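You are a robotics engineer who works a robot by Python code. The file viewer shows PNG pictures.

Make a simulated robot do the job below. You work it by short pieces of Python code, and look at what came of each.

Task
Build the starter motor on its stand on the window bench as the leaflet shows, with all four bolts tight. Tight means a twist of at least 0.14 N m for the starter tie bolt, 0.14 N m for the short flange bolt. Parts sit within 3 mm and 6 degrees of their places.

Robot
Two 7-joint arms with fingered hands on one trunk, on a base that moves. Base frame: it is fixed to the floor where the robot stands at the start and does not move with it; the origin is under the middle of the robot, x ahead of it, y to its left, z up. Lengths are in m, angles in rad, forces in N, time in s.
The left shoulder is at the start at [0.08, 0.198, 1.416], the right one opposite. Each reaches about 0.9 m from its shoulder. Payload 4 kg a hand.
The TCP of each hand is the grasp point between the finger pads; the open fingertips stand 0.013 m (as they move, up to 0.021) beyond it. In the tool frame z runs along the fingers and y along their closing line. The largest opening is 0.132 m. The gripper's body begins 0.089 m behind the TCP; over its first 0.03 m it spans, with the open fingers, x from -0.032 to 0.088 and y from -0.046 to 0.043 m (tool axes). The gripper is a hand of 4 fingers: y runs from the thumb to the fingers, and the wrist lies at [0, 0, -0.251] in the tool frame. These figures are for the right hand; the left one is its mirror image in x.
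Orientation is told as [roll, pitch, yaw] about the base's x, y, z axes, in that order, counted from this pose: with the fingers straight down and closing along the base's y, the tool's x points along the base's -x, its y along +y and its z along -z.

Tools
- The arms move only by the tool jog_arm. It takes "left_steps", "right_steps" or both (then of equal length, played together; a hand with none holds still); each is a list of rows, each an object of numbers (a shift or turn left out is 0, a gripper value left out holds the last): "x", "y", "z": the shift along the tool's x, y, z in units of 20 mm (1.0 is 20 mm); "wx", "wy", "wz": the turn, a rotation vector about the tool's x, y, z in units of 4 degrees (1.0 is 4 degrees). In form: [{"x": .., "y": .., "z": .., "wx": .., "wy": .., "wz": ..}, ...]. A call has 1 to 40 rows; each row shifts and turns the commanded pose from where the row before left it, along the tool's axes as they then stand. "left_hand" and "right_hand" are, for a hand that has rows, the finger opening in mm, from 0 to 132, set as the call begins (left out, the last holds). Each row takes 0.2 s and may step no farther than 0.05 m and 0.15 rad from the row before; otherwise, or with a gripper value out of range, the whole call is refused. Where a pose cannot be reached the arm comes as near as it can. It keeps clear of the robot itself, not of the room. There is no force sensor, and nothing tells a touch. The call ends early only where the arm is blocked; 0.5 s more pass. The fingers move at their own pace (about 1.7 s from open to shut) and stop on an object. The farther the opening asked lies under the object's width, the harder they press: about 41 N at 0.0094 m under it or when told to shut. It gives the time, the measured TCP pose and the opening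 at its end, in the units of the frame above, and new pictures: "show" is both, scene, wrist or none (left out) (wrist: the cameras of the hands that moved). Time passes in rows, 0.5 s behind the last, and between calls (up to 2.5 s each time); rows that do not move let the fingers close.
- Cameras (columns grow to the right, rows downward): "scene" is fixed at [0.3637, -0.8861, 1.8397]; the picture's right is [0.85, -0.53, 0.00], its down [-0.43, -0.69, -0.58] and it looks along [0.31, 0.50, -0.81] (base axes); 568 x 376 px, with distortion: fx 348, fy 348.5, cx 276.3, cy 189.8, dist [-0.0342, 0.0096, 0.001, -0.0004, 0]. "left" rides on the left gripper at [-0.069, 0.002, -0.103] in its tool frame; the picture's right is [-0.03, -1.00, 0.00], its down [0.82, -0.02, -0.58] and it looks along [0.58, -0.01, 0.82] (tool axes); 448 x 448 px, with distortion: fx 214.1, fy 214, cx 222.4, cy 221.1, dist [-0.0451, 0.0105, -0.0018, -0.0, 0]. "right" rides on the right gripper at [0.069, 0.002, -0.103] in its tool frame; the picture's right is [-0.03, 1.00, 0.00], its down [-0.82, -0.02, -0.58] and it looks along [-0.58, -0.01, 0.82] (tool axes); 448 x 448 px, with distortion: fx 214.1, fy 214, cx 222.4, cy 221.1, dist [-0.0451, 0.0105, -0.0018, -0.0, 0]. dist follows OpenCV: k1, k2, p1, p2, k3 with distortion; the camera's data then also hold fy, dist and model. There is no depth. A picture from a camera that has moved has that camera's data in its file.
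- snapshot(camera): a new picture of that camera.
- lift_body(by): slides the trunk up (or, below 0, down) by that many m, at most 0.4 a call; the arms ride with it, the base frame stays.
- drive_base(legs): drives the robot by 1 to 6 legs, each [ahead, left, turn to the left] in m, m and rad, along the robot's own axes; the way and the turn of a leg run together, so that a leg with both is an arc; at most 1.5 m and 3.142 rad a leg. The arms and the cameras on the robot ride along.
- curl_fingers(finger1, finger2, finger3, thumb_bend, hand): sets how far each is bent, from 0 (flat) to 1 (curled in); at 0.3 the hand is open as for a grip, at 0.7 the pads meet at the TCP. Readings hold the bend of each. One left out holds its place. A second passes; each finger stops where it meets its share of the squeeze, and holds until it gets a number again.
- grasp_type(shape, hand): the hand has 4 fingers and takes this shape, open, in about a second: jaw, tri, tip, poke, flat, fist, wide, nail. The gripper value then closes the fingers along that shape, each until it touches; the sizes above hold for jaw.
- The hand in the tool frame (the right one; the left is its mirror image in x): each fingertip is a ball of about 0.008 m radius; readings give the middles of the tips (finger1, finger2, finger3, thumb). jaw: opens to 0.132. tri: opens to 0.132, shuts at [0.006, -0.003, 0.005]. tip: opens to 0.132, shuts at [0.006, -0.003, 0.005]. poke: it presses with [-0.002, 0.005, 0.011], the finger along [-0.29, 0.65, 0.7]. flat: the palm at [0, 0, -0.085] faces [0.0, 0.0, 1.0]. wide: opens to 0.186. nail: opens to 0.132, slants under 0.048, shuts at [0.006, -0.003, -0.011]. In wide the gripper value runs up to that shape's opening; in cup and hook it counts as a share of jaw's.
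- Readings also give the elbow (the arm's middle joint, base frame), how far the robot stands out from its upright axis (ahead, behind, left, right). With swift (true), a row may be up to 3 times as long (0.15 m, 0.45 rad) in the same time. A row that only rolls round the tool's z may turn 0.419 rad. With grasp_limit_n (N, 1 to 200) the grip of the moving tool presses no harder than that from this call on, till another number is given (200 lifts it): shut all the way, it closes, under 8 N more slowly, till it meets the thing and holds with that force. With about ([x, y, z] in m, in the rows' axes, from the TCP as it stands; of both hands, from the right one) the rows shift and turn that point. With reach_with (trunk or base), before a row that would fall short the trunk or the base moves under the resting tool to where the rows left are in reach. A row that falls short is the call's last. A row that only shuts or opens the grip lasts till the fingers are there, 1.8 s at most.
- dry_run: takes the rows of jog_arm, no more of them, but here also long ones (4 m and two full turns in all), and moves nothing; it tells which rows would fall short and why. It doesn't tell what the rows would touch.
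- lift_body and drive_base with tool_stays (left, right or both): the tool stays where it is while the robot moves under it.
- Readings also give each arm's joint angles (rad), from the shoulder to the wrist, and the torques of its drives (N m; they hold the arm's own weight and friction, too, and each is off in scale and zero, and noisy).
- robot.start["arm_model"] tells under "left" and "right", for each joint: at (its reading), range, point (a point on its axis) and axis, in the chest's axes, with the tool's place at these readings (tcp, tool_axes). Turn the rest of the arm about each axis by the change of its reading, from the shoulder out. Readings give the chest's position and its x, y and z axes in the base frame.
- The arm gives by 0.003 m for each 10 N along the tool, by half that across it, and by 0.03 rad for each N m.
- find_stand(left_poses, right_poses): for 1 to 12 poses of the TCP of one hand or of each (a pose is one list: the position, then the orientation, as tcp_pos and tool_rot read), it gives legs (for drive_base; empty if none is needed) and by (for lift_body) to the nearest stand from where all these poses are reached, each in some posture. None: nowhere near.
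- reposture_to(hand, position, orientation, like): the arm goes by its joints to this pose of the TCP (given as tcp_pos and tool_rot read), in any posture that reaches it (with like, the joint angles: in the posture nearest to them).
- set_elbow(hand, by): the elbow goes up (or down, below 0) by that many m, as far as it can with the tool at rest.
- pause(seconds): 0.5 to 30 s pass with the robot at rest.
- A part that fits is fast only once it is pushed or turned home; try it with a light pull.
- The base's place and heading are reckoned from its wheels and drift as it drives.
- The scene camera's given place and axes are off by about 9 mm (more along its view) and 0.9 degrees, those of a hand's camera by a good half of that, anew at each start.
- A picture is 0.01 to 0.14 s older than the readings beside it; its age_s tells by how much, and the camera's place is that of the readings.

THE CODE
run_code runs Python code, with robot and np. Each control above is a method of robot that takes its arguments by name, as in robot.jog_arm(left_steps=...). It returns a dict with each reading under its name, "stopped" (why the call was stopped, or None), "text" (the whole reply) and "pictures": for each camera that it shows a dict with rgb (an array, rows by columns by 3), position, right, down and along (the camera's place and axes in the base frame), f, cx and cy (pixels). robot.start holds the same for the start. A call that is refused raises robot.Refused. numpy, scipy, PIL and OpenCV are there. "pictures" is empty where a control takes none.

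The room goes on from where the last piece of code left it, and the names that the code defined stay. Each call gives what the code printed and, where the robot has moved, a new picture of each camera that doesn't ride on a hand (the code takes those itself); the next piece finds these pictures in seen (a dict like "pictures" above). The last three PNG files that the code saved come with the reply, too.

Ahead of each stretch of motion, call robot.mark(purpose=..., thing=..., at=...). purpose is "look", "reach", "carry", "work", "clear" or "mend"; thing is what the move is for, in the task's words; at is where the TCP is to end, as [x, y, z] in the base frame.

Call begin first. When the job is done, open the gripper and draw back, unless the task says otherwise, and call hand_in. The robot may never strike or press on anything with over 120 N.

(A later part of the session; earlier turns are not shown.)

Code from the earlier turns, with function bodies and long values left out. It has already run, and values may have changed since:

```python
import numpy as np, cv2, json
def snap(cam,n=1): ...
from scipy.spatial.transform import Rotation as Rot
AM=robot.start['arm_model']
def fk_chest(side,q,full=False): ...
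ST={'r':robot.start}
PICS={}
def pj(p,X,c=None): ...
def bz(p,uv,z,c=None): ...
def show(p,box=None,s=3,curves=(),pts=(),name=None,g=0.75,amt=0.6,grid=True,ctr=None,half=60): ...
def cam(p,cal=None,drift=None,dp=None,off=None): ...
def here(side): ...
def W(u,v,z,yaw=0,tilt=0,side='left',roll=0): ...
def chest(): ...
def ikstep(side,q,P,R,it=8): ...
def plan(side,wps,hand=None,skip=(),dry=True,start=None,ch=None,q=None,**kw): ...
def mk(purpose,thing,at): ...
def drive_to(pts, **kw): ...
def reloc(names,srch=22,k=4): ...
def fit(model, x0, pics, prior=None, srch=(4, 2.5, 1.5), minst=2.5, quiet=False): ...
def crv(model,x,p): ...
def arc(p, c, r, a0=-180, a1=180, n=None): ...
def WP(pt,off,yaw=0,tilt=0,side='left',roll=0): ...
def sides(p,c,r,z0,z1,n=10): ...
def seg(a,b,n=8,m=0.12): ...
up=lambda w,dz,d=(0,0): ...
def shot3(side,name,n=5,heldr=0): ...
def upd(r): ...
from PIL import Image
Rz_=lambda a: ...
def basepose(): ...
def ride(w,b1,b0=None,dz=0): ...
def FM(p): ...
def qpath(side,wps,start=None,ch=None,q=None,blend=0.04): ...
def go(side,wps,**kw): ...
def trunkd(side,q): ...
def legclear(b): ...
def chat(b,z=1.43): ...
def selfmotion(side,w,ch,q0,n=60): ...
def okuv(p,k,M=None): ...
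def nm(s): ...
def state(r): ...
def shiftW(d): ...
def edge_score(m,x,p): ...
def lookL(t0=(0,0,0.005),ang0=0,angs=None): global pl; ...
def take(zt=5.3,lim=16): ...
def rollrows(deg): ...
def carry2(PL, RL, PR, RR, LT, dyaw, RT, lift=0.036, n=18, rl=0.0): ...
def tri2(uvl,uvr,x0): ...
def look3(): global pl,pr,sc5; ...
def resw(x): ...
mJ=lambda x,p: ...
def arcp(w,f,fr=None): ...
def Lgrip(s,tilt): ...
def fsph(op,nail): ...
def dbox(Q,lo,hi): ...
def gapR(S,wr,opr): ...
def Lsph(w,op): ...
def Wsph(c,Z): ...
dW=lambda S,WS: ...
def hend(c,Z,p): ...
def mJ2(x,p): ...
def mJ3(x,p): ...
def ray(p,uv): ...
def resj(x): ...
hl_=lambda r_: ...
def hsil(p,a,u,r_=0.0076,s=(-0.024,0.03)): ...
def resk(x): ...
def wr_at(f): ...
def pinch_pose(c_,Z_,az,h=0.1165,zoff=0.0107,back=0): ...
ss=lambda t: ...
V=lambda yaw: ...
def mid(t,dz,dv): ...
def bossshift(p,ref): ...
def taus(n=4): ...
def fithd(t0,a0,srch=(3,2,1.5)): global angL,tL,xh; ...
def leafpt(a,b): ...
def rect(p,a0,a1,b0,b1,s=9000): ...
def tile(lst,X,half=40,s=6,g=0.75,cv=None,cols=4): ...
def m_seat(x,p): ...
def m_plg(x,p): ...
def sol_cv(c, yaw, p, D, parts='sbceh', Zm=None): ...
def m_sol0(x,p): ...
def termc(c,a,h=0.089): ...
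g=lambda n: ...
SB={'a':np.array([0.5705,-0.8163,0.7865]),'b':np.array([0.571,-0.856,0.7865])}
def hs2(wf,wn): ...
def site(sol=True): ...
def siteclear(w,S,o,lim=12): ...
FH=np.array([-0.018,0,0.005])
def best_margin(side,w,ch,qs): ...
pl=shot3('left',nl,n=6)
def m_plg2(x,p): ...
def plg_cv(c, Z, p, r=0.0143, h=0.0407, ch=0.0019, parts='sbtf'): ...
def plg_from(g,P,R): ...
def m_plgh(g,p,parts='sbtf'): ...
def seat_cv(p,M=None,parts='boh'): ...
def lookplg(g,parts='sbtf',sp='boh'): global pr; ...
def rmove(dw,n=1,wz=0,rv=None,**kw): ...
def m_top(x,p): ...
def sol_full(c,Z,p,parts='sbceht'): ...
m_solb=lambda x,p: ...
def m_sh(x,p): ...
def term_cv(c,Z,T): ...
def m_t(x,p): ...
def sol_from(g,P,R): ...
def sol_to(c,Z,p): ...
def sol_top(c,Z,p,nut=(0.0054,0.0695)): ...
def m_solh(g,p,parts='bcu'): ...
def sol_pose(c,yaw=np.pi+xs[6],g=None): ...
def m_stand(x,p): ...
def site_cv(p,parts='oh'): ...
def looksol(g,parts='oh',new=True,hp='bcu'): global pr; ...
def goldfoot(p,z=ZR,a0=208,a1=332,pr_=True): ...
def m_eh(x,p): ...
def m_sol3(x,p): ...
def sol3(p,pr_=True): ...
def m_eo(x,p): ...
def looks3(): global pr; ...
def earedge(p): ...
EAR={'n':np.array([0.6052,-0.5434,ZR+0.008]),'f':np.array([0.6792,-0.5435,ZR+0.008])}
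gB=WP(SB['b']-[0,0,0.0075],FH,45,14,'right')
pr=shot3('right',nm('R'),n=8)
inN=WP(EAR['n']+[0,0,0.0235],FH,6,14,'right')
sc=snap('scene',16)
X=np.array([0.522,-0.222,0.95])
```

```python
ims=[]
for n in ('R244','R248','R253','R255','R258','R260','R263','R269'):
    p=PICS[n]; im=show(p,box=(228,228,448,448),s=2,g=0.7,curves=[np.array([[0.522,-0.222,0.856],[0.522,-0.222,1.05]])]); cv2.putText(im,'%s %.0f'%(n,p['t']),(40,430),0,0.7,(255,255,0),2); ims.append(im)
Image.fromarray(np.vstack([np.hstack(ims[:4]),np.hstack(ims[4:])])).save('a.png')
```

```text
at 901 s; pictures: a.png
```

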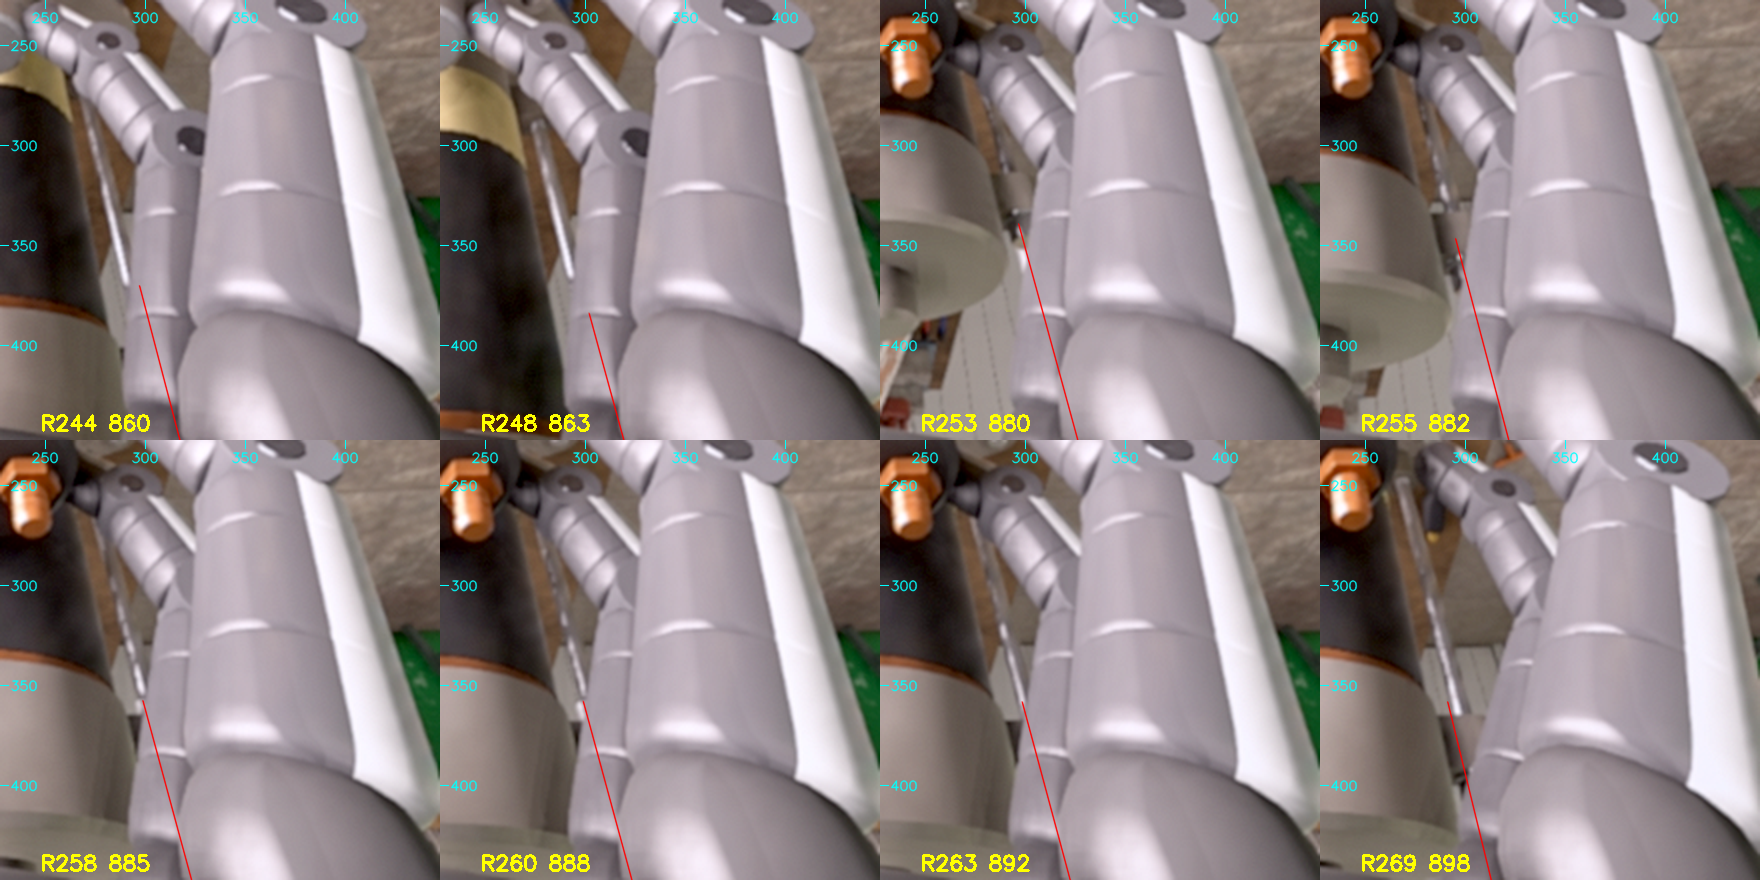

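```python
ims=[]
for n in ('R244','R248','R253','R259','R262','R269'):
    p=PICS[n]; im=show(p,box=(285,205,345,265),s=5,g=0.8); cv2.putText(im,'%s %.0f'%(n,p['t']),(40,290),0,0.7,(255,255,0),2); ims.append(im)
Image.fromarray(np.hstack(ims)).save('a.png'); print(bz(PICS['R269'],(315,238),0.008),bz(PICS['R269'],(300,241),0.008),bz(PICS['R269'],(328,234),0.008))
```

```text
[0.069  0.2182 0.008 ] [0.1568 0.2417 0.008 ] [-0.0031  0.1874  0.008 ]
at 901 s; pictures: a.png
```

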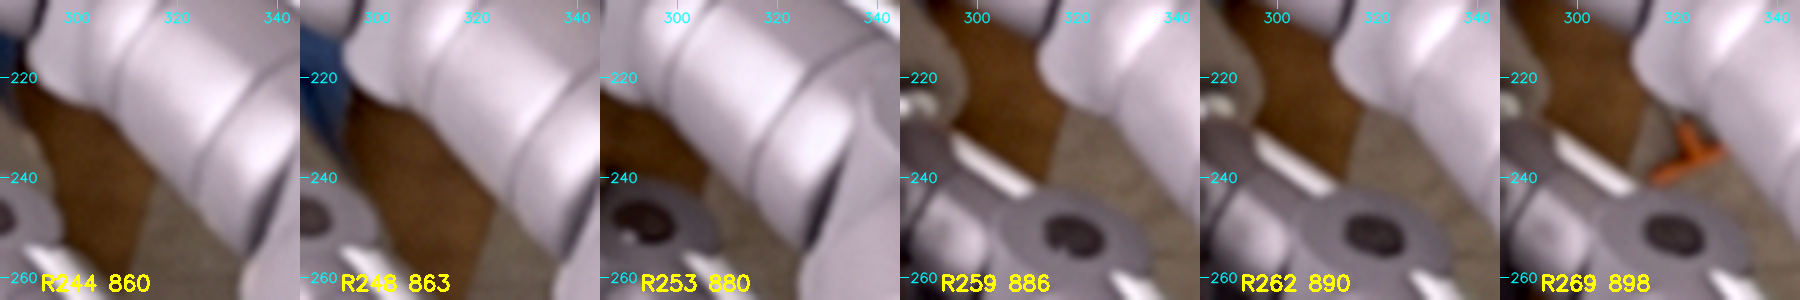

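```python
qc=np.array(ST['r']['right_joint angles']); ch=chest()
S=selfmotion('right',here('right'),ch,qc,16); el=lambda q:(fk_chest('right',q,True)[2][3]@ch[1].T+ch[0])
paths={'A':[up(gB,0.03),W(0.615,-0.80,0.84,40,8,'right'),W(0.65,-0.68,0.885,25,0,'right'),W(0.59,-0.595,0.905,12,8,'right'),up(inN,0.003,(-0.012,-0.01)),inN],
       'B':[up(gB,0.03),W(0.61,-0.79,0.84,40,8,'right'),W(0.615,-0.68,0.88,25,3,'right'),W(0.585,-0.595,0.905,12,8,'right'),up(inN,0.003,(-0.012,-0.01)),inN]}
for q in [qc]+S[3:17:4]:
    print(q.round(2),'elbow dz',round(el(q)[2]-el(qc)[2],3),{k:(round(min(trunkd('right',x) for x in qpath('right',w,q=q)),3)) for k,w in paths.items()},qpath('right',paths['A'],q=q)[-1].round(2))
```

```text
[ 1.34 -0.5   0.66  1.35  0.83 -1.85 -2.65] elbow dz 0.0 {'A': np.float64(0.055), 'B': np.float64(0.048)} [-0.16 -0.83  0.98  1.53  0.43 -1.77 -0.49]
[ 1.34 -0.41  0.48  1.46  0.85 -1.9  -2.63] elbow dz -0.012 {'A': np.float64(0.066), 'B': np.float64(0.06)} [-0.16 -0.72  0.79  1.67  0.46 -1.85 -0.47]
[ 1.34 -0.29  0.24  1.62  0.88 -1.95 -2.59] elbow dz -0.023 {'A': np.float64(0.084), 'B': np.float64(0.08)} [-0.16 -0.56  0.51  1.86  0.51 -1.94 -0.43]
[ 1.34 -0.16 -0.01  1.77  0.9  -1.98 -2.57] elbow dz -0.03 {'A': np.float64(0.106), 'B': np.float64(0.104)} [-0.16 -0.38  0.19  2.05  0.55 -2.02 -0.39]
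[ 1.34 -0.03 -0.27  1.9   0.9  -1.99 -2.56] elbow dz -0.032 {'A': np.float64(0.133), 'B': np.float64(0.132)} [-0.16 -0.18 -0.19  2.25  0.57 -2.05 -0.38]
at 901 s; pictures: none, as the robot has not moved
```

```python
pH1=pr
r=upd(robot.set_elbow(hand='right',by=-0.028)); print(r['text'].split('\n')[0],r['right_joint angles'])
pr=shot3('right',nm('R'),n=8); print(here('right')[0])
SBD=dict(af=0.0100,hh=0.0058,rf=0.0068,tf=0.0012,rs=0.003,L=0.0268)
def sb_cv(c,Z,p,parts='xfst',L0=0.011,L1=0.018,D=SBD):
    o=Z.T@(cam(p)[0]-c); q={'_o':o,'side':p['side']}; R_=D['af']/np.sqrt(3); C=[]
    Vx=[np.array([R_*np.cos(a),R_*np.sin(a),0]) for a in np.radians(30+60*np.arange(7))]
    if 'x' in parts: C+=[seg(Vx[i],Vx[i+1],3,0.25) for i in range(6)]
    if 'f' in parts: C+=[arc(q,[0,0,-D['hh']-D['tf']],D['rf'],-75,75,14)]
    if 's' in parts: C+=sides(q,[0,0,0],D['rs'],-L1,-L0,6)
    if 't' in parts: C+=[arc(q,[0,0,-D['L']+0.0004],D['rs']-0.0003,-55,55,6)]
    return [okuv(p,k@Z.T+c,FM(p)) for k in C]
def m_sb(x,p): return sb_cv(x[:3],Rot.from_rotvec([x[4],x[5],0]).as_matrix()@Rz_(x[3]),p,'xfs',0.0135,0.019)
best={}
for k in 'ab':
    c=[]
    for a in (0,15,30,45):
        x=fit(m_sb,np.r_[SB[k],np.radians(a),0,0],[pr,pH1],prior=[0.002,0.002,0.0003,0.2,0.02,0.02],srch=(2.5,2,1.5,1.2),quiet=True); c.append((edge_score(m_sb,x,pr),x))
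    best[k]=max(c,key=lambda t:t[0])[1]; print(k,best[k][:3].round(4),np.degrees(best[k][3:]).round(1))
show(pr,box=(195,185,275,260),s=14,curves=crv(m_sb,best['a'],pr)+crv(m_sb,best['b'],pr),name='a.png',g=1.0);
```

```text
t: 902.5 [1.339, -0.489, 0.613, 1.464, 0.887, -1.962, -2.578]
[ 0.5564 -0.87    0.8056]
a [ 0.5722 -0.8145  0.7866] [48.5  0.2 -0.6]
b [ 0.5722 -0.8548  0.7866] [-1.  -0.  -0.4]
a.png R271 box (195, 185, 275, 260) s 14
at 902 s; pictures: scene, a.png
```

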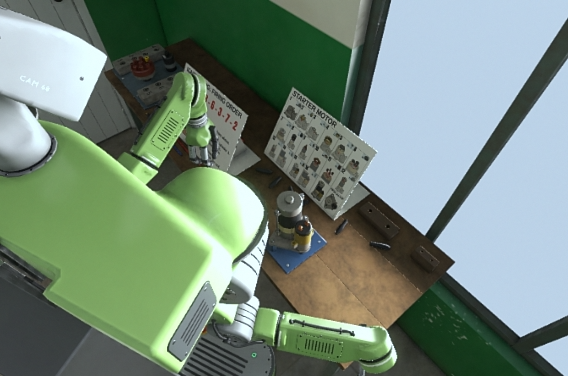

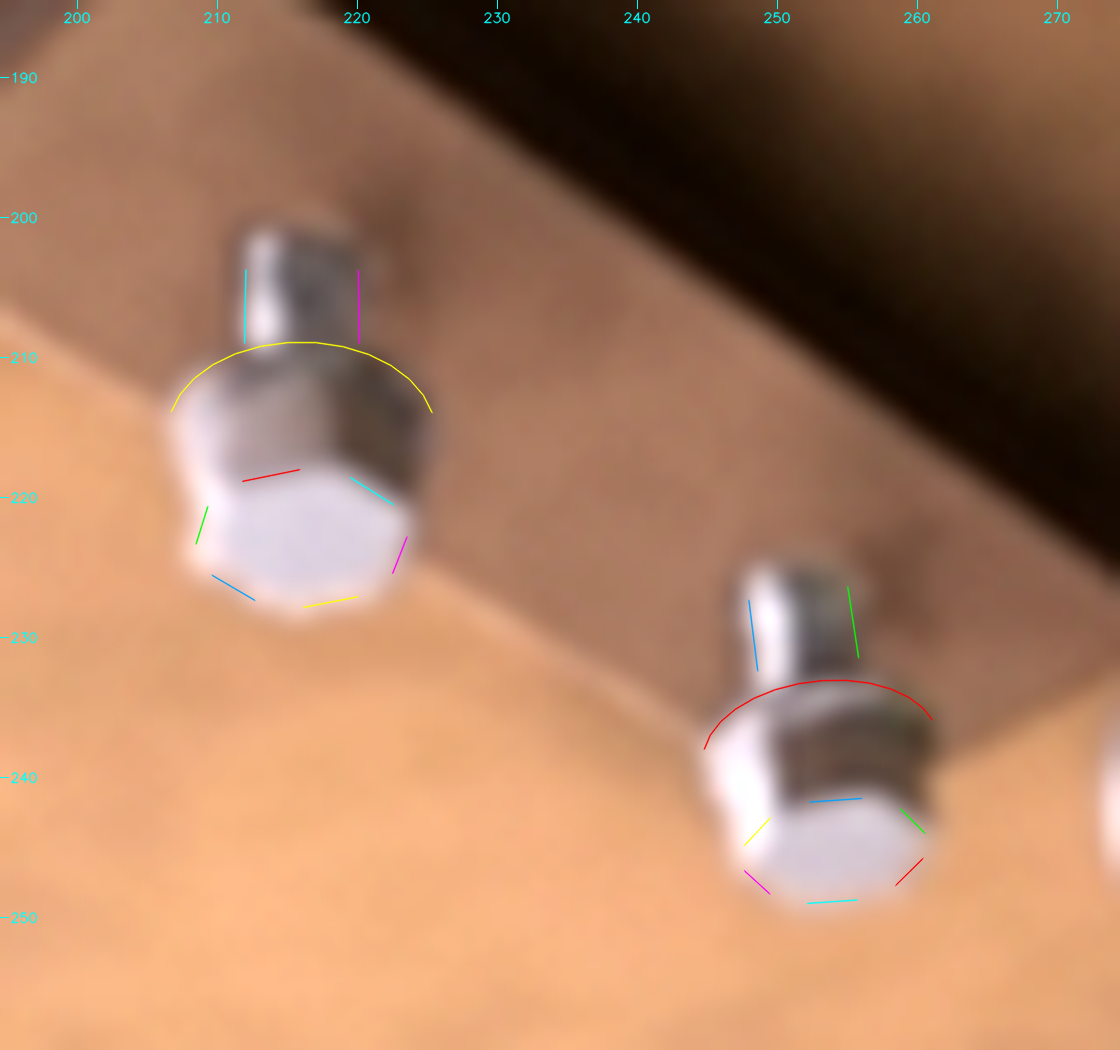

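```python
r=ST['r']; print(chest()[0],r['trunk travel left (down, up)'],here('left')[0])
SB['a']=best['a'][:3].copy(); SB['b']=best['b'][:3].copy()
up_=r['trunk travel left (down, up)'][1]-0.003; C,CR=chest(); ch2=(C+[0,0,up_],CR); qc=np.array(r['right_joint angles'])
hvB=up(WP(SB['b']-[0,0,0.0075],FH,45,14,'right'),0.03)
S=selfmotion('right',hvB,ch2,qc,22)
for q in S[0:23:3]:
    dev=[(fk_chest('right',qc+(q-qc)*t)[0]@CR.T+ch2[0]) for t in np.linspace(0,1,9)]; dev=np.array(dev); lin=np.linspace(dev[0],dev[-1],9)
    print(q.round(2),'dev mm',(np.abs(dev-lin).max(0)*1000).round(1),{k:(round(min(trunkd('right',x) for x in qpath('right',w,q=q,ch=ch2,start=hvB)),3)) for k,w in paths.items()})
print(robot.reposture_to.__doc__)
```

```text
[ 0.1689 -0.5547  1.3929] [-0.825, 0.015] [ 0.5212 -0.2233  1.051 ]
[ 1.33 -0.46  0.59  1.44  0.86 -1.92 -2.59] dev mm [0. 0. 0.] {'A': np.float64(0.059), 'B': np.float64(0.053)}
[ 1.33 -0.38  0.41  1.56  0.89 -1.97 -2.56] dev mm [0.  0.  0.4] {'A': np.float64(0.071), 'B': np.float64(0.066)}
[ 1.33 -0.28  0.23  1.68  0.91 -2.01 -2.53] dev mm [0.1 0.1 1.5] {'A': np.float64(0.085), 'B': np.float64(0.081)}
[ 1.33 -0.19  0.04  1.79  0.92 -2.03 -2.52] dev mm [0.1 0.2 3.3] {'A': np.float64(0.102), 'B': np.float64(0.099)}
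[ 1.33 -0.09 -0.15  1.89  0.93 -2.04 -2.51] dev mm [0.2 0.4 6. ] {'A': np.float64(0.121), 'B': np.float64(0.12)}
[ 1.33  0.01 -0.35  1.99  0.93 -2.04 -2.51] dev mm [0.4 0.6 9.6] {'A': np.float64(0.143), 'B': np.float64(0.142)}
[ 1.33 -0.52  0.7   1.35  0.85 -1.89 -2.62] dev mm [0.1 0.  0.1] {'A': np.float64(0.053), 'B': np.float64(0.045)}
[ 1.33 -0.6   0.87  1.22  0.82 -1.83 -2.66] dev mm [0.4 0.  0.6] {'A': np.float64(0.044), 'B': np.float64(0.035)}
None
at 902 s; pictures: none, as the robot has not moved
```

```python
r=ST['r']; pos=np.array(r['right_tcp_pos'])+[0,0,0.008]
r=upd(robot.reposture_to(hand='right',position=[float(x) for x in pos],orientation=r['right_tool_rot'],like=[1.33,-0.17,0.0,1.83,0.93,-2.06,-2.5])); print(r['text'].split('\n')[0],r['right_joint angles'],chest()[0],here('right')[0])
gB=WP(SB['b']-[0,0,0.0075],FH,45,14,'right')
print({k:(round(min(trunkd('right',x) for x in qpath('right',w)),3)) for k,w in paths.items()})
```

```text
t: 903.7 [1.339, -0.501, 0.63, 1.475, 0.901, -1.988, -2.56] [ 0.1688 -0.5546  1.3931] [ 0.5554 -0.8697  0.8133]
{'A': np.float64(0.057), 'B': np.float64(0.051)}
at 904 s; pictures: scene
```

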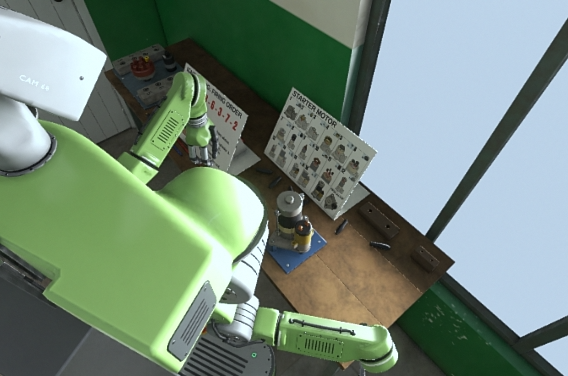

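```python
gA=WP(SB['a']-[0,0,0.0075],FH,-115,14,'right'); inF=WP(EAR['f']+[0,0,0.0235],FH,-186,14,'right')
pN=[gB,up(gB,0.03),W(0.605,-0.79,0.84,40,9,'right'),W(0.61,-0.68,0.88,25,6,'right'),W(0.585,-0.595,0.905,12,10,'right'),up(inN,0.003,(-0.012,-0.01)),inN]
pBack=[up(inN,0.01,(-0.015,-0.02)),W(0.60,-0.64,0.89,-25,6,'right'),W(0.60,-0.75,0.85,-80,10,'right'),up(gA,0.03),gA]
pF=[up(gA,0.03),W(0.65,-0.72,0.87,-145,10,'right'),W(0.715,-0.60,0.905,-175,12,'right'),up(inF,0.003,(0.012,-0.01)),inF]
qc=np.array(ST['r']['right_joint angles']); h0=here('right'); rg=np.array(AM['right']['range']); b0=basepose(); out=[]
for du in (0,-0.04,-0.08):
  for dv in (0,-0.05,0.05):
    for hh in (27,15,38):
        b=(b0[0]+du,b0[1]+dv,np.radians(hh)); q=qc.copy()
        for t in np.linspace(0,1,8):
            C,CR=chat(b0+(np.array(b)-b0)*t,1.405); q,e=ikstep('right',q,CR.T@(h0[0]-C),CR.T@h0[1])
        ch=chat(b,1.405); Q1=qpath('right',pN,start=h0,ch=ch,q=q,blend=0.03); Q2=qpath('right',pBack,start=inN,ch=ch,q=Q1[-1],blend=0.03); Q3=qpath('right',pF,start=gA,ch=ch,q=Q2[-1],blend=0.03)
        e=np.linalg.norm(fk_chest('right',Q3[-1])[0]@ch[1].T+ch[0]-inF[0])
        out.append((du,dv,hh,[round(float(min(trunkd('right',x) for x in Q)),3) for Q in (Q1,Q2,Q3)],[round(float(np.minimum(Q-rg[:,0],rg[:,1]-Q).min()),2) for Q in (Q1,Q2,Q3)],round(e,4),Q3[-1].round(2)))
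for o in out: print(o)
```

```text
(0, 0, 27, [0.048, 0.045, 0.072], [0.3, 0.28, 0.24], np.float64(0.0001), array([ 0.16, -0.11,  1.17,  0.47,  0.87, -2.18,  2.76]))
(0, 0, 15, [0.072, 0.07, 0.081], [0.45, 0.43, 0.25], np.float64(0.0001), array([-0.09,  0.13,  1.01,  0.35,  0.83, -2.11,  2.75]))
(0, 0, 38, [0.028, 0.028, 0.085], [0.19, 0.17, 0.27], np.float64(0.0001), array([ 0.41, -0.28,  1.26,  0.57,  0.88, -2.23,  2.73]))
(0, -0.05, 27, [0.055, 0.051, 0.063], [0.38, 0.37, 0.17], np.float64(0.0001), array([ 0.06, -0.01,  1.1 ,  0.41,  0.86, -2.14,  2.83]))
(0, -0.05, 15, [0.074, 0.081, 0.085], [0.53, 0.52, 0.19], np.float64(0.0001), array([-0.18,  0.25,  0.91,  0.3 ,  0.82, -2.05,  2.81]))
(0, -0.05, 38, [0.037, 0.036, 0.071], [0.26, 0.24, 0.18], np.float64(0.0001), array([ 0.3 , -0.19,  1.22,  0.51,  0.88, -2.19,  2.82]))
(0, 0.05, 27, [0.038, 0.039, 0.087], [0.25, 0.22, 0.33], np.float64(0.0001), array([ 0.27, -0.18,  1.21,  0.51,  0.86, -2.21,  2.67]))
(0, 0.05, 15, [0.065, 0.063, 0.086], [0.38, 0.35, 0.32], np.float64(0.0001), array([ 0.01,  0.04,  1.07,  0.4 ,  0.83, -2.15,  2.68]))
(0, 0.05, 38, [0.023, 0.021, 0.098], [0.12, 0.14, 0.38], np.float64(0.0002), array([ 0.53, -0.33,  1.28,  0.6 ,  0.87, -2.25,  2.63]))
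(-0.04, 0, 27, [0.062, 0.062, 0.091], [0.43, 0.41, 0.31], np.float64(0.0001), array([ 0.18,  0.12,  1.01,  0.36,  0.82, -2.12,  2.7 ]))
(-0.04, 0, 15, [0.092, 0.088, 0.105], [0.54, 0.55, 0.21], np.float64(0.0002), array([-0.06,  0.38,  0.8 ,  0.25,  0.78, -2.03,  2.67]))
(-0.04, 0, 38, [0.041, 0.04, 0.099], [0.3, 0.29, 0.32], np.float64(0.0001), array([ 0.43, -0.06,  1.14,  0.45,  0.85, -2.18,  2.68]))
(-0.04, -0.05, 27, [0.074, 0.068, 0.084], [0.5, 0.49, 0.24], np.float64(0.0001), array([ 0.09,  0.22,  0.93,  0.31,  0.82, -2.07,  2.76]))
(-0.04, -0.05, 15, [0.092, 0.097, 0.106], [0.66, 0.65, 0.17], np.float64(0.0001), array([-0.15,  0.51,  0.67,  0.21,  0.76, -1.96,  2.72]))
(-0.04, -0.05, 38, [0.05, 0.052, 0.085], [0.38, 0.36, 0.24], np.float64(0.0001), array([ 0.33,  0.02,  1.09,  0.4 ,  0.85, -2.15,  2.76]))
(-0.04, 0.05, 27, [0.052, 0.051, 0.103], [0.34, 0.35, 0.35], np.float64(0.0002), array([ 0.28,  0.05,  1.06,  0.39,  0.82, -2.16,  2.62]))
(-0.04, 0.05, 15, [0.081, 0.082, 0.109], [0.44, 0.49, 0.24], np.float64(0.0002), array([ 0.03,  0.28,  0.89,  0.29,  0.78, -2.07,  2.61]))
(-0.04, 0.05, 38, [0.036, 0.034, 0.113], [0.21, 0.26, 0.42], np.float64(0.0002), array([ 0.54, -0.11,  1.17,  0.48,  0.84, -2.21,  2.59]))
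(-0.08, 0, 27, [0.078, 0.079, 0.114], [0.49, 0.54, 0.21], np.float64(0.0002), array([ 0.21,  0.37,  0.81,  0.25,  0.77, -2.04,  2.62]))
(-0.08, 0, 15, [0.108, 0.109, 0.132], [0.59, 0.69, 0.12], np.float64(0.0003), array([-0.04,  0.7 ,  0.48,  0.15,  0.7 , -1.89,  2.57]))
(-0.08, 0, 38, [0.056, 0.053, 0.113], [0.39, 0.42, 0.29], np.float64(0.0002), array([ 0.45,  0.17,  0.97,  0.34,  0.8 , -2.12,  2.62]))
(-0.08, -0.05, 27, [0.09, 0.089, 0.109], [0.6, 0.62, 0.18], np.float64(0.0002), array([ 0.12,  0.48,  0.7 ,  0.21,  0.76, -1.98,  2.67]))
(-0.08, -0.05, 15, [0.112, 0.117, 0.132], [0.71, 0.75, 0.1], np.float64(0.0), array([-0.12,  0.94,  0.18,  0.14,  0.67, -1.78,  2.59]))
(-0.08, -0.05, 38, [0.066, 0.066, 0.103], [0.49, 0.48, 0.26], np.float64(0.0001), array([ 0.35,  0.25,  0.91,  0.3 ,  0.8 , -2.08,  2.69]))
(-0.08, 0.05, 27, [0.067, 0.065, 0.123], [0.4, 0.49, 0.24], np.float64(0.0002), array([ 0.3 ,  0.29,  0.88,  0.28,  0.77, -2.08,  2.55]))
(-0.08, 0.05, 15, [0.096, 0.096, 0.137], [0.49, 0.62, 0.14], np.float64(0.0002), array([ 0.04,  0.58,  0.61,  0.18,  0.71, -1.95,  2.52]))
(-0.08, 0.05, 38, [0.052, 0.05, 0.126], [0.3, 0.39, 0.31], np.float64(0.0002), array([ 0.55,  0.12,  1.01,  0.36,  0.8 , -2.14,  2.53]))
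at 904 s; pictures: none, as the robot has not moved
```

```python
B2=np.array([b0[0]-0.042,b0[1]-0.005,np.radians(15)]); print(legclear(B2),ride(here('left'),B2)[0])
r=drive_to([B2],tool_stays='right'); print(r['text'].split('\n')[0],r['right_joint angles'])
nl,nr=nm('L'),nm('R'); pl=shot3('left',nl,n=6); pr=shot3('right',nr,n=8)
reloc([nl,nr],srch=14); print(basepose(),here('right')[0],here('left')[0])
x=fit(m_sb,best['b'],[pr],prior=[0.003,0.003,0.0003,0.05,0.02,0.02],srch=(4,2.5,2,1.5,1.2)); print(np.degrees(x[3:]))
Image.fromarray(np.hstack([show(pr,box=(170,150,282,262),s=8,curves=crv(m_sb,x,pr),g=1.0),show(pl,s=2)])).save('a.png')
```

```text
0.153 [ 0.5399 -0.3079  1.0508]
stand 17 chest [ 0.1294 -0.5605  1.3924] heading 0.363
t: 906.3 [0.873, -0.403, 0.632, 1.379, 0.848, -1.901, -2.351]
L330 [('L2', 60, [-3.4, 4.1]), ('L74', 123, [-3.1, 4.1]), ('L75', 123, [-3.1, 4.1]), ('L3', 32, [-3.4, 4.1])]
R272 [('R2', 42, [-1.5, 4.3]), ('R1', 44, [-1.4, 4.3]), ('R9', 15, [-2.1, 4.1]), ('L24', 7, [-1.2, 3.8])]
L330 [('L2', 53, [-0.0, -0.1]), ('L74', 116, [0.0, -0.1]), ('L75', 117, [0.0, -0.0]), ('L3', 26, [-0.0, -0.1])]
R272 [('R2', 50, [-0.0, 0.1]), ('R1', 37, [-0.1, 0.1]), ('R9', 17, [-0.1, 0.1]), ('L24', 4, [-0.7, 0.3])]
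drift 17 [ 4.7  1.7 11. ]
L330 [ 0.3 -0.1  0.2 -0.6 -0.7  0.8]
R272 [-0.3  0.1 -0.5 -0.2  1.   0.8]
[ 0.1224 -0.5588  0.259 ] [ 0.5537 -0.8705  0.8131] [ 0.5399 -0.3081  1.0509]
fit [ 571.5 -854.9  786.6  -16.4   -2.9   -9.2] +- [ 0.29  0.26  0.29 47.31 15.79 16.59] rms px 0.3 n 44
[-0.9387 -0.1674 -0.5254]
at 906 s; pictures: scene, a.png
```

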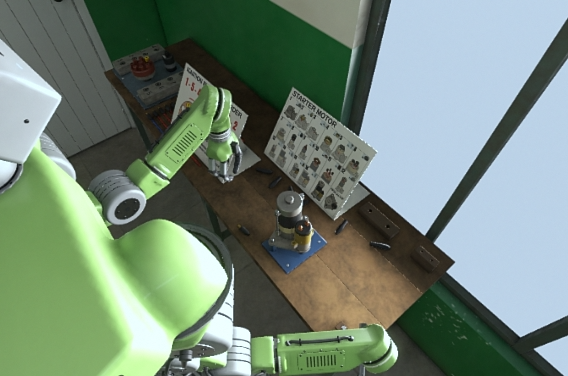

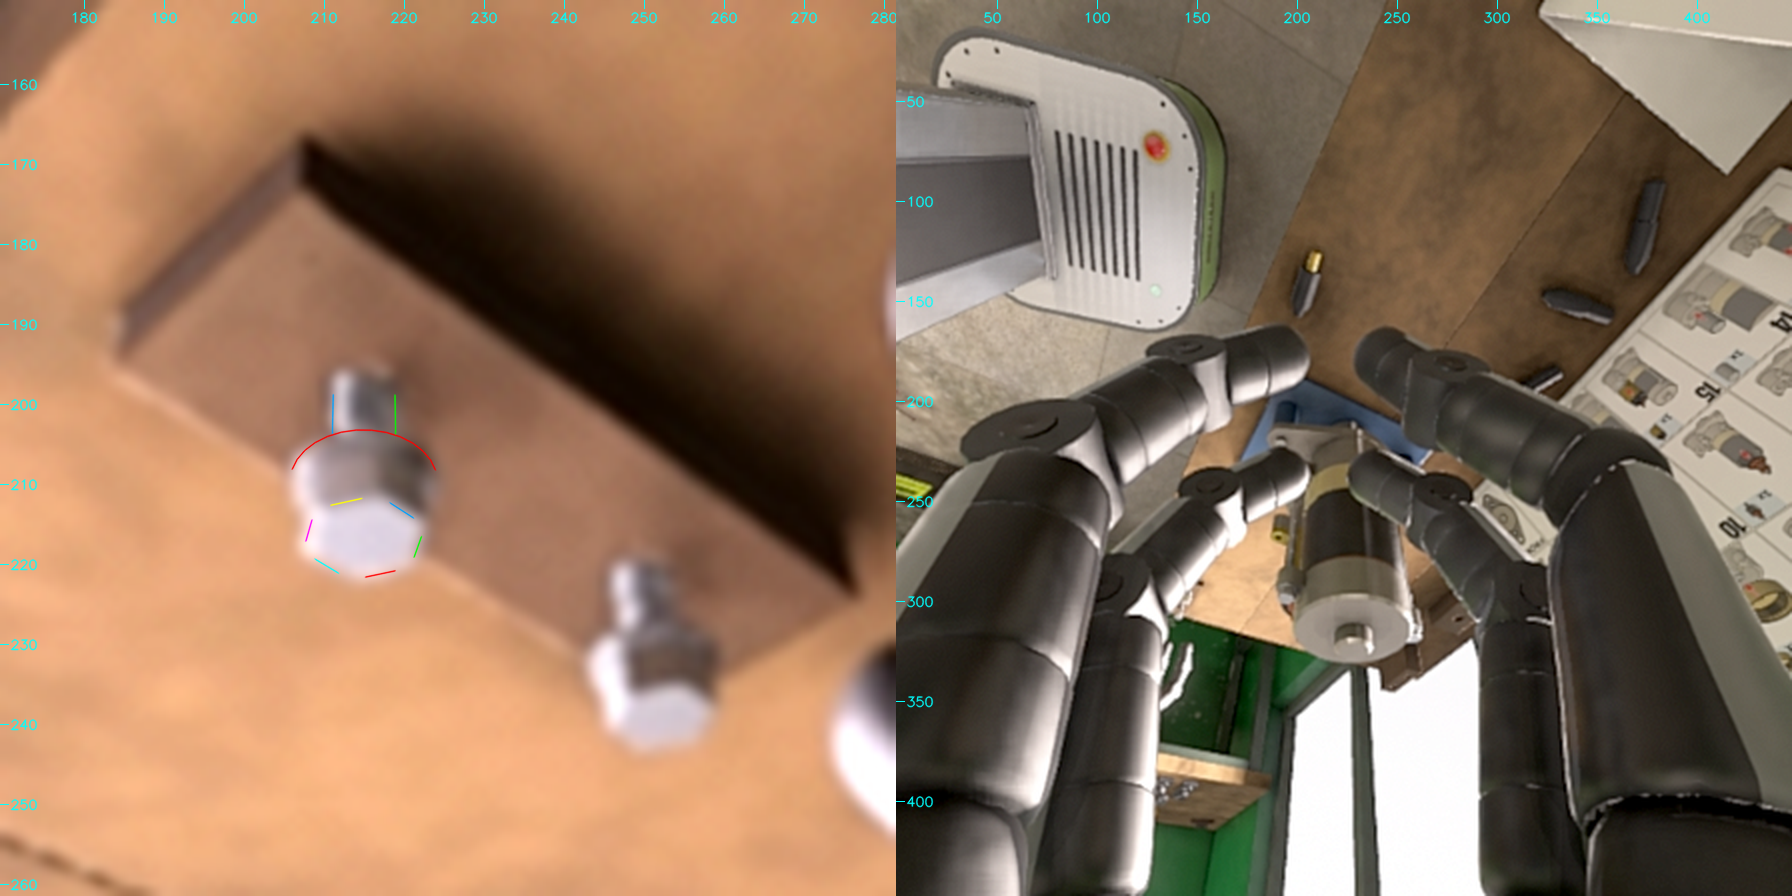

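```python
import inspect, linecache
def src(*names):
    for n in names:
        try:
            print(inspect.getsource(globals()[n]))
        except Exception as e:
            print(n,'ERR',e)
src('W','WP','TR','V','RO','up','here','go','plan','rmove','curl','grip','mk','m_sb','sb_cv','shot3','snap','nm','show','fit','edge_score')
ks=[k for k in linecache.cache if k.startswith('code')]
print(ks[-5:])
```

```text
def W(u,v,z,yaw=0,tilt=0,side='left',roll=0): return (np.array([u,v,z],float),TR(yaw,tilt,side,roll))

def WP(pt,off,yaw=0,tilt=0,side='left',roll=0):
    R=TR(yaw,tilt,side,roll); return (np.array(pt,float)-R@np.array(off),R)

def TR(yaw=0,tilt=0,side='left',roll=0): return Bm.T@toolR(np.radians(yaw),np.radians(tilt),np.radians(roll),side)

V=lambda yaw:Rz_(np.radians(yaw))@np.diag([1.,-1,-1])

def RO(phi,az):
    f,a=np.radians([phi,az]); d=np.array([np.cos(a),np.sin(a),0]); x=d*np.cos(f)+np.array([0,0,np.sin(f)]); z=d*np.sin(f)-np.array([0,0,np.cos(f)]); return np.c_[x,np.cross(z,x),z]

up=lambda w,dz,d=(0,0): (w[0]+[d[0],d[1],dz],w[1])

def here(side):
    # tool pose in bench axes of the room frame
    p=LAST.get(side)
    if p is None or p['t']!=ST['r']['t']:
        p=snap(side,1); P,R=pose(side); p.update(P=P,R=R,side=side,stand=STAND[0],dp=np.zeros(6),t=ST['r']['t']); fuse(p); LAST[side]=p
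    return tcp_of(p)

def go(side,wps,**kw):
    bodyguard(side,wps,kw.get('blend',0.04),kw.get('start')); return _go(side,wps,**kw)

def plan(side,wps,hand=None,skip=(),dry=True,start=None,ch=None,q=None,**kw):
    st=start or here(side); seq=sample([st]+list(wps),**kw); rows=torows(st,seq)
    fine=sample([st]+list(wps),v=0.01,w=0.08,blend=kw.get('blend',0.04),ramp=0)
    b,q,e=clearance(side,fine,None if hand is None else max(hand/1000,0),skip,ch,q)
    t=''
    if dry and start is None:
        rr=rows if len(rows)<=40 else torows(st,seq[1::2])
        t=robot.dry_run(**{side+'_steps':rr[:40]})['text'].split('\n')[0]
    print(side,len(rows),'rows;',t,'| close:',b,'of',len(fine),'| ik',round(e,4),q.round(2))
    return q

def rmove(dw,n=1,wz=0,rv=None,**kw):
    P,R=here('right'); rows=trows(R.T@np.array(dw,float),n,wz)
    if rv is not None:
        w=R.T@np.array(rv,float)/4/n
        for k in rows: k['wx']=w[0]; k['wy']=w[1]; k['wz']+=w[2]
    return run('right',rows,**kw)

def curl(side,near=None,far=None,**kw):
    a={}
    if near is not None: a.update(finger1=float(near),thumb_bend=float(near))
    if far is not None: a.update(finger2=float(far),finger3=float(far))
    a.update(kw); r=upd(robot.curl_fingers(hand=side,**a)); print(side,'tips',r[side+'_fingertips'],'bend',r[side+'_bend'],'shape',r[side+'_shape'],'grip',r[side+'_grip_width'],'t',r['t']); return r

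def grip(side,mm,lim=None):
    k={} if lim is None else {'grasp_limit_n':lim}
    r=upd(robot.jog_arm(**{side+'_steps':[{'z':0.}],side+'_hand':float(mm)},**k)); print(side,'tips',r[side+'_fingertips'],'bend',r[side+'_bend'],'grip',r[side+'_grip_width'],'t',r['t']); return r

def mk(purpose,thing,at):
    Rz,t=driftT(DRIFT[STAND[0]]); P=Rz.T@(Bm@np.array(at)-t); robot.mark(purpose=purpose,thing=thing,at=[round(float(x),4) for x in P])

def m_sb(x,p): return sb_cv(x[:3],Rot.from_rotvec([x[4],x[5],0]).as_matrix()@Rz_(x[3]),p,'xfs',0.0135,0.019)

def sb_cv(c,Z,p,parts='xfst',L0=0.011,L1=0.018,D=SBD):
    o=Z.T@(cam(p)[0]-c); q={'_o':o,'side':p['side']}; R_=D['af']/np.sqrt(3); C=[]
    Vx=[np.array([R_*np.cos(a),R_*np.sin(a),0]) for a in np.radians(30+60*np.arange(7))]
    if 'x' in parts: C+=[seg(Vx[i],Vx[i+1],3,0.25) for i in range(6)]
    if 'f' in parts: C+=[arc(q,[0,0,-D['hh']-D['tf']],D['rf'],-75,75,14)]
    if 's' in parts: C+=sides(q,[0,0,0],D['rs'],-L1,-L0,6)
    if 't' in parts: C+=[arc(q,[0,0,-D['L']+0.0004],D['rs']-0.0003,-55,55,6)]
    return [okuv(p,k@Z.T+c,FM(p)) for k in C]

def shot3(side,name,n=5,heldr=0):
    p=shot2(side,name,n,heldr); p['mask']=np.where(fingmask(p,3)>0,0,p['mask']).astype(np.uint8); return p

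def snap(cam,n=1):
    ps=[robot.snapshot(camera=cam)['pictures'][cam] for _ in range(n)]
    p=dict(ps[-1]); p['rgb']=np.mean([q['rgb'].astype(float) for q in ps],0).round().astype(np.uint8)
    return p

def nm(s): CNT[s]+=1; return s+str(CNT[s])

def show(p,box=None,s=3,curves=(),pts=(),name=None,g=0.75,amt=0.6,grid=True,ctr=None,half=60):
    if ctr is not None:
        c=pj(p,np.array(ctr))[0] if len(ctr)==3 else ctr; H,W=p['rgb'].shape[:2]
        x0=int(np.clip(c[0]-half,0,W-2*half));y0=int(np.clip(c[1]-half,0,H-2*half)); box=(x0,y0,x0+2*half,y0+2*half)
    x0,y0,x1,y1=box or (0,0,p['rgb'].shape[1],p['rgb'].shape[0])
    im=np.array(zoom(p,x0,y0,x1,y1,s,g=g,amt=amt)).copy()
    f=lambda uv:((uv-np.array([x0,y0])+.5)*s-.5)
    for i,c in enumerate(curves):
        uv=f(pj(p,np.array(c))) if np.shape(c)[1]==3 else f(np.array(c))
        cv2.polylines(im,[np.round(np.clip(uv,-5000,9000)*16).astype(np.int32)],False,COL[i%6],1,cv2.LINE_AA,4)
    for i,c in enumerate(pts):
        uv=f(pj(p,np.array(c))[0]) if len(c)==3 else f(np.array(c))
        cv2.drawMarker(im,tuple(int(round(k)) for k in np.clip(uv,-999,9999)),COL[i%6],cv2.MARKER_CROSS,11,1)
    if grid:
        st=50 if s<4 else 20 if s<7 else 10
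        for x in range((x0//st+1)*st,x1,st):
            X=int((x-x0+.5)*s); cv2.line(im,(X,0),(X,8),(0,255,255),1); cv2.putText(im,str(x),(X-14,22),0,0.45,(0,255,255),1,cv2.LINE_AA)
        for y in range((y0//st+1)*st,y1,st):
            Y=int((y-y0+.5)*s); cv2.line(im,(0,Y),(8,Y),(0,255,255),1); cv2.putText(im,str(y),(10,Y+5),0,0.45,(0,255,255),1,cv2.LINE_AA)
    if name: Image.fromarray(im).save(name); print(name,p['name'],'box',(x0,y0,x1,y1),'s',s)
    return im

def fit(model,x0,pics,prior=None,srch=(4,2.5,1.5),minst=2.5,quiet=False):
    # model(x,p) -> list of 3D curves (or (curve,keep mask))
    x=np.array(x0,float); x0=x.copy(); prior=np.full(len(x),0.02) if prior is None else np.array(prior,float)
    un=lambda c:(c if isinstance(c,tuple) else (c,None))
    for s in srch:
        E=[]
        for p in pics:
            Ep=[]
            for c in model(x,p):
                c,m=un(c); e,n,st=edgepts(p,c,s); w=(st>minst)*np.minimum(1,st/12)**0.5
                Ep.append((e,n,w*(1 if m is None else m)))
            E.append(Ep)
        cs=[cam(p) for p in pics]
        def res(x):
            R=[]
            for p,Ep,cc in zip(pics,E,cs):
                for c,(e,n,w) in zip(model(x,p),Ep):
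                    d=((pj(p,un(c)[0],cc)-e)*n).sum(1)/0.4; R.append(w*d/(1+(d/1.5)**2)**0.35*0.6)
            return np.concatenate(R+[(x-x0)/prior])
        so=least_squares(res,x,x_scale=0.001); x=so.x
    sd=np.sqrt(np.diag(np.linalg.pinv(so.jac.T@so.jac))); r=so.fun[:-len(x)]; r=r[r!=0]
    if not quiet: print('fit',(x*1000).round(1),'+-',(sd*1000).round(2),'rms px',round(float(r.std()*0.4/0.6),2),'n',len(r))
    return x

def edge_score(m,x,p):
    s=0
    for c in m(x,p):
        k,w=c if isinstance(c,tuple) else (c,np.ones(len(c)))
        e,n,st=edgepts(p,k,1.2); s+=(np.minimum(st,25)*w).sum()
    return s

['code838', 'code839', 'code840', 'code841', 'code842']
at 906 s; pictures: none, as the robot has not moved
```

```python
p=shot3('right',nm('R'))
print(x, SB, best)
show(p,s=2,name='a.png')
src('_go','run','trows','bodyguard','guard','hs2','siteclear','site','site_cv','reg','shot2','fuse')
```

```text
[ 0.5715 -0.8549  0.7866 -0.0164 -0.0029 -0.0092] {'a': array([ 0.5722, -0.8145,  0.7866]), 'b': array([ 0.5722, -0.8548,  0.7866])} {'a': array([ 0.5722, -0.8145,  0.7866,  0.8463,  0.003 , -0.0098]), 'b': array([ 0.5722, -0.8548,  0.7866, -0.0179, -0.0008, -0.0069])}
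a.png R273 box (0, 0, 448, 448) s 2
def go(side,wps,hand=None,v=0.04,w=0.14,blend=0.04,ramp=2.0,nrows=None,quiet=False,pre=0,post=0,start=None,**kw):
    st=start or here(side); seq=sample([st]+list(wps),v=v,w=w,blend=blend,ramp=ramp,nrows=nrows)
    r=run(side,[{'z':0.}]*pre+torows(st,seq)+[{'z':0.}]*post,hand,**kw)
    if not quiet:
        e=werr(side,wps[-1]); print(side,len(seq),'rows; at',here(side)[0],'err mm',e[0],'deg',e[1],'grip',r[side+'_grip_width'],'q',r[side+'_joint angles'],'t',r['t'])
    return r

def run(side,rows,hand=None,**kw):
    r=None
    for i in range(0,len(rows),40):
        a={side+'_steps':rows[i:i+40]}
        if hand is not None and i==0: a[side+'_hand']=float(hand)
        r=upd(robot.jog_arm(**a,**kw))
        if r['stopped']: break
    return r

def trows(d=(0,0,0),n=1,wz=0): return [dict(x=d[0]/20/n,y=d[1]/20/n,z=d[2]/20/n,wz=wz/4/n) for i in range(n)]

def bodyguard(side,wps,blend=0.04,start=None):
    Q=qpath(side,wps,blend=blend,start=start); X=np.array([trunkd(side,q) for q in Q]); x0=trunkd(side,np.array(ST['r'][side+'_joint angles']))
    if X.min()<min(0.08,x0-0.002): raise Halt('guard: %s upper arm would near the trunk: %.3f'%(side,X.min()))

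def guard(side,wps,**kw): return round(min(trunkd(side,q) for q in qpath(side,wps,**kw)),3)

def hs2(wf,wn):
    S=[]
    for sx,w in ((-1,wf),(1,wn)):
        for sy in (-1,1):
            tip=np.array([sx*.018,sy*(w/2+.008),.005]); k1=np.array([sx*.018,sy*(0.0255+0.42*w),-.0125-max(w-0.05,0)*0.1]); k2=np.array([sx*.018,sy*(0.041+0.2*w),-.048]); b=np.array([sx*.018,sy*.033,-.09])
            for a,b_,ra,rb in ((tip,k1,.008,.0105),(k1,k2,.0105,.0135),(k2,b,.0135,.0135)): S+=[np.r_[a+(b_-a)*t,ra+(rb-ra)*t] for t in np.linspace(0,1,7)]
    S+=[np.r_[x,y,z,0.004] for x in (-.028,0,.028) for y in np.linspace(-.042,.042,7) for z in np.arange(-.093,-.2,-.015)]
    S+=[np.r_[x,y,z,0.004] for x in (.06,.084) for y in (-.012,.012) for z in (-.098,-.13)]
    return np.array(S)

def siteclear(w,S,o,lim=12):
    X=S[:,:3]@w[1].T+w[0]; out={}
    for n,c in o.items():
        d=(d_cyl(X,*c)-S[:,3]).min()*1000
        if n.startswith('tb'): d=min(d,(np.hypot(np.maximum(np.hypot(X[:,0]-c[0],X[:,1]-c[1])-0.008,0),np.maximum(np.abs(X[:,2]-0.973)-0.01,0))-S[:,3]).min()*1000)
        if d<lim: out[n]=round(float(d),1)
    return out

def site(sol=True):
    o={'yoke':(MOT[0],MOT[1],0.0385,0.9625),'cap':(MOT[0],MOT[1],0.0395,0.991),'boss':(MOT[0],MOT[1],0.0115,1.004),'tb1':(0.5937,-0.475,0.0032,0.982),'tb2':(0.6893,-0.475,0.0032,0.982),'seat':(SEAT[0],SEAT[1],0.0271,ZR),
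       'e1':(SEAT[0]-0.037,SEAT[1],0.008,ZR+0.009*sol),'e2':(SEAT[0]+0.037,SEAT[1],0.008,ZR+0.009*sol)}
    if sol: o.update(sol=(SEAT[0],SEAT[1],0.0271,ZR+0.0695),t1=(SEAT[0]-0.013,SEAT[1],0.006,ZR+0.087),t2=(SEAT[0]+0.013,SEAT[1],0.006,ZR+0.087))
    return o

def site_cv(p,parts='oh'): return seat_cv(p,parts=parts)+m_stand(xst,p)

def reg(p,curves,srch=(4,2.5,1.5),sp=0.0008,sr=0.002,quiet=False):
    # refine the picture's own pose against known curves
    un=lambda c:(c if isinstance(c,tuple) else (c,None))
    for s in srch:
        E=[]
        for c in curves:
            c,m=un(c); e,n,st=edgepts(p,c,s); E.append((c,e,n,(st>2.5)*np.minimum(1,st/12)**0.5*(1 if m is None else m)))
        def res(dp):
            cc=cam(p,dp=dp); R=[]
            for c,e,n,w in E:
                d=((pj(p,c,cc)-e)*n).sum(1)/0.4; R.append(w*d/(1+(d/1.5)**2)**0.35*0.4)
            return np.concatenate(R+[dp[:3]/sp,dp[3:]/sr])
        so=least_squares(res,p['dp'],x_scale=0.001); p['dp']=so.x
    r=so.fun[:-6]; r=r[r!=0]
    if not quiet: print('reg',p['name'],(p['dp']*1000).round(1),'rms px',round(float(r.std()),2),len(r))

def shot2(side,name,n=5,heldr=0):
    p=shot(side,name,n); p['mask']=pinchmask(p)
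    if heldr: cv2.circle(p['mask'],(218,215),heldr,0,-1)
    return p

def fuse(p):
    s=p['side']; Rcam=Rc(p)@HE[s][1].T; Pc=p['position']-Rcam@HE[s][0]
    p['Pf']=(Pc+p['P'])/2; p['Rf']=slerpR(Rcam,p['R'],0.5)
at 906 s; pictures: a.png
```

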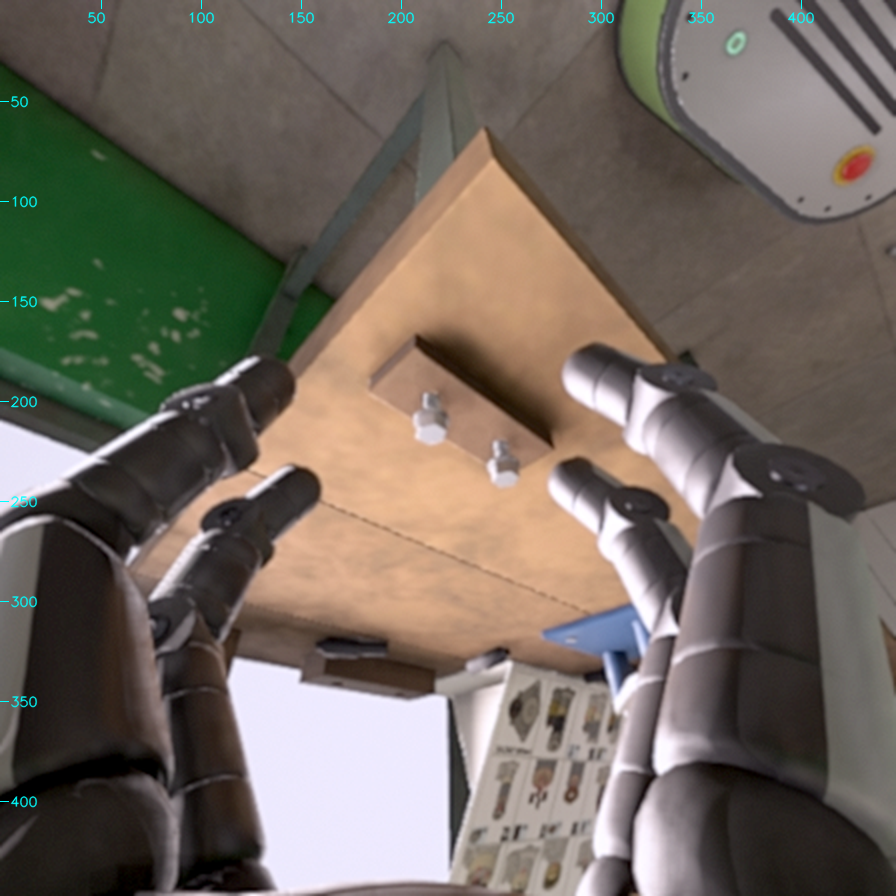

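```python
pH2=p
xb=fit(m_sb,x,[p],prior=[0.003,0.003,0.0003,0.05,0.02,0.02],srch=(2.5,2,1.5,1.2)); 
dSB=xb[:3]-SB['b']; print(dSB)
SB['b']=np.r_[xb[:2],0.7866]; SB['a']=SB['a']+np.r_[dSB[:2],0]
gB=WP(SB['b']-[0,0,0.0075],FH,45,14,'right')
plan('right',[gB],hand=26)
mk('reach','short flange bolt',gB[0])
r=go('right',[up(gB,0.012),gB],hand=26,v=0.006,ramp=1.5,blend=0.005,post=2,grasp_limit_n=8)
pr=shot3('right',nm('R'),n=8)
xb2=fit(m_sb,xb,[pr],prior=[0.003,0.003,0.0003,0.05,0.02,0.02],srch=(4,2.5,2,1.5,1.2))
P,R=here('right'); print('flange in tool',(R.T@(xb2[:3]-[0,0,0.0075]-P)*1000).round(2), r['right_fingertips'])
show(pr,box=(170,190,282,302),s=8,curves=crv(m_sb,xb2,pr),g=1.0,name='a.png');
```

```text
fit [ 572.1 -854.8  786.7  -15.5   -5.2  -11.9] +- [ 0.29  0.26  0.3  47.29 15.76 16.49] rms px 0.3 n 44
[-0.0002  0.      0.0001]
right 3 rows; every row is in reach | close: {('hand', 'bench'): (0.002, 3), ('hand', 'block'): (0.003, 3)} of 4 | ik 0.0001 [ 0.87 -0.33  0.54  1.3   0.79 -1.77 -2.43]
right 8 rows; at [ 0.5575 -0.8672  0.7796] err mm [-1.4  0.8  0. ] deg [0.18 0.13 0.16] grip 0.0251 q [0.862, -0.339, 0.55, 1.302, 0.794, -1.777, -2.428] t 908.7
fit [ 570.6 -853.7  786.8  -17.8    1.8  -11. ] +- [ 0.35  0.33  0.29 47.13 14.86 15.27] rms px 0.27 n 42
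flange in tool [-18.16   0.28   4.89] [[0.018, 0.0216, 0.005], [-0.0174, 0.0209, 0.0045], [-0.0183, -0.0209, 0.0059], [0.0175, -0.0214, 0.0046]]
a.png R274 box (170, 190, 282, 302) s 8
at 909 s; pictures: scene, a.png
```

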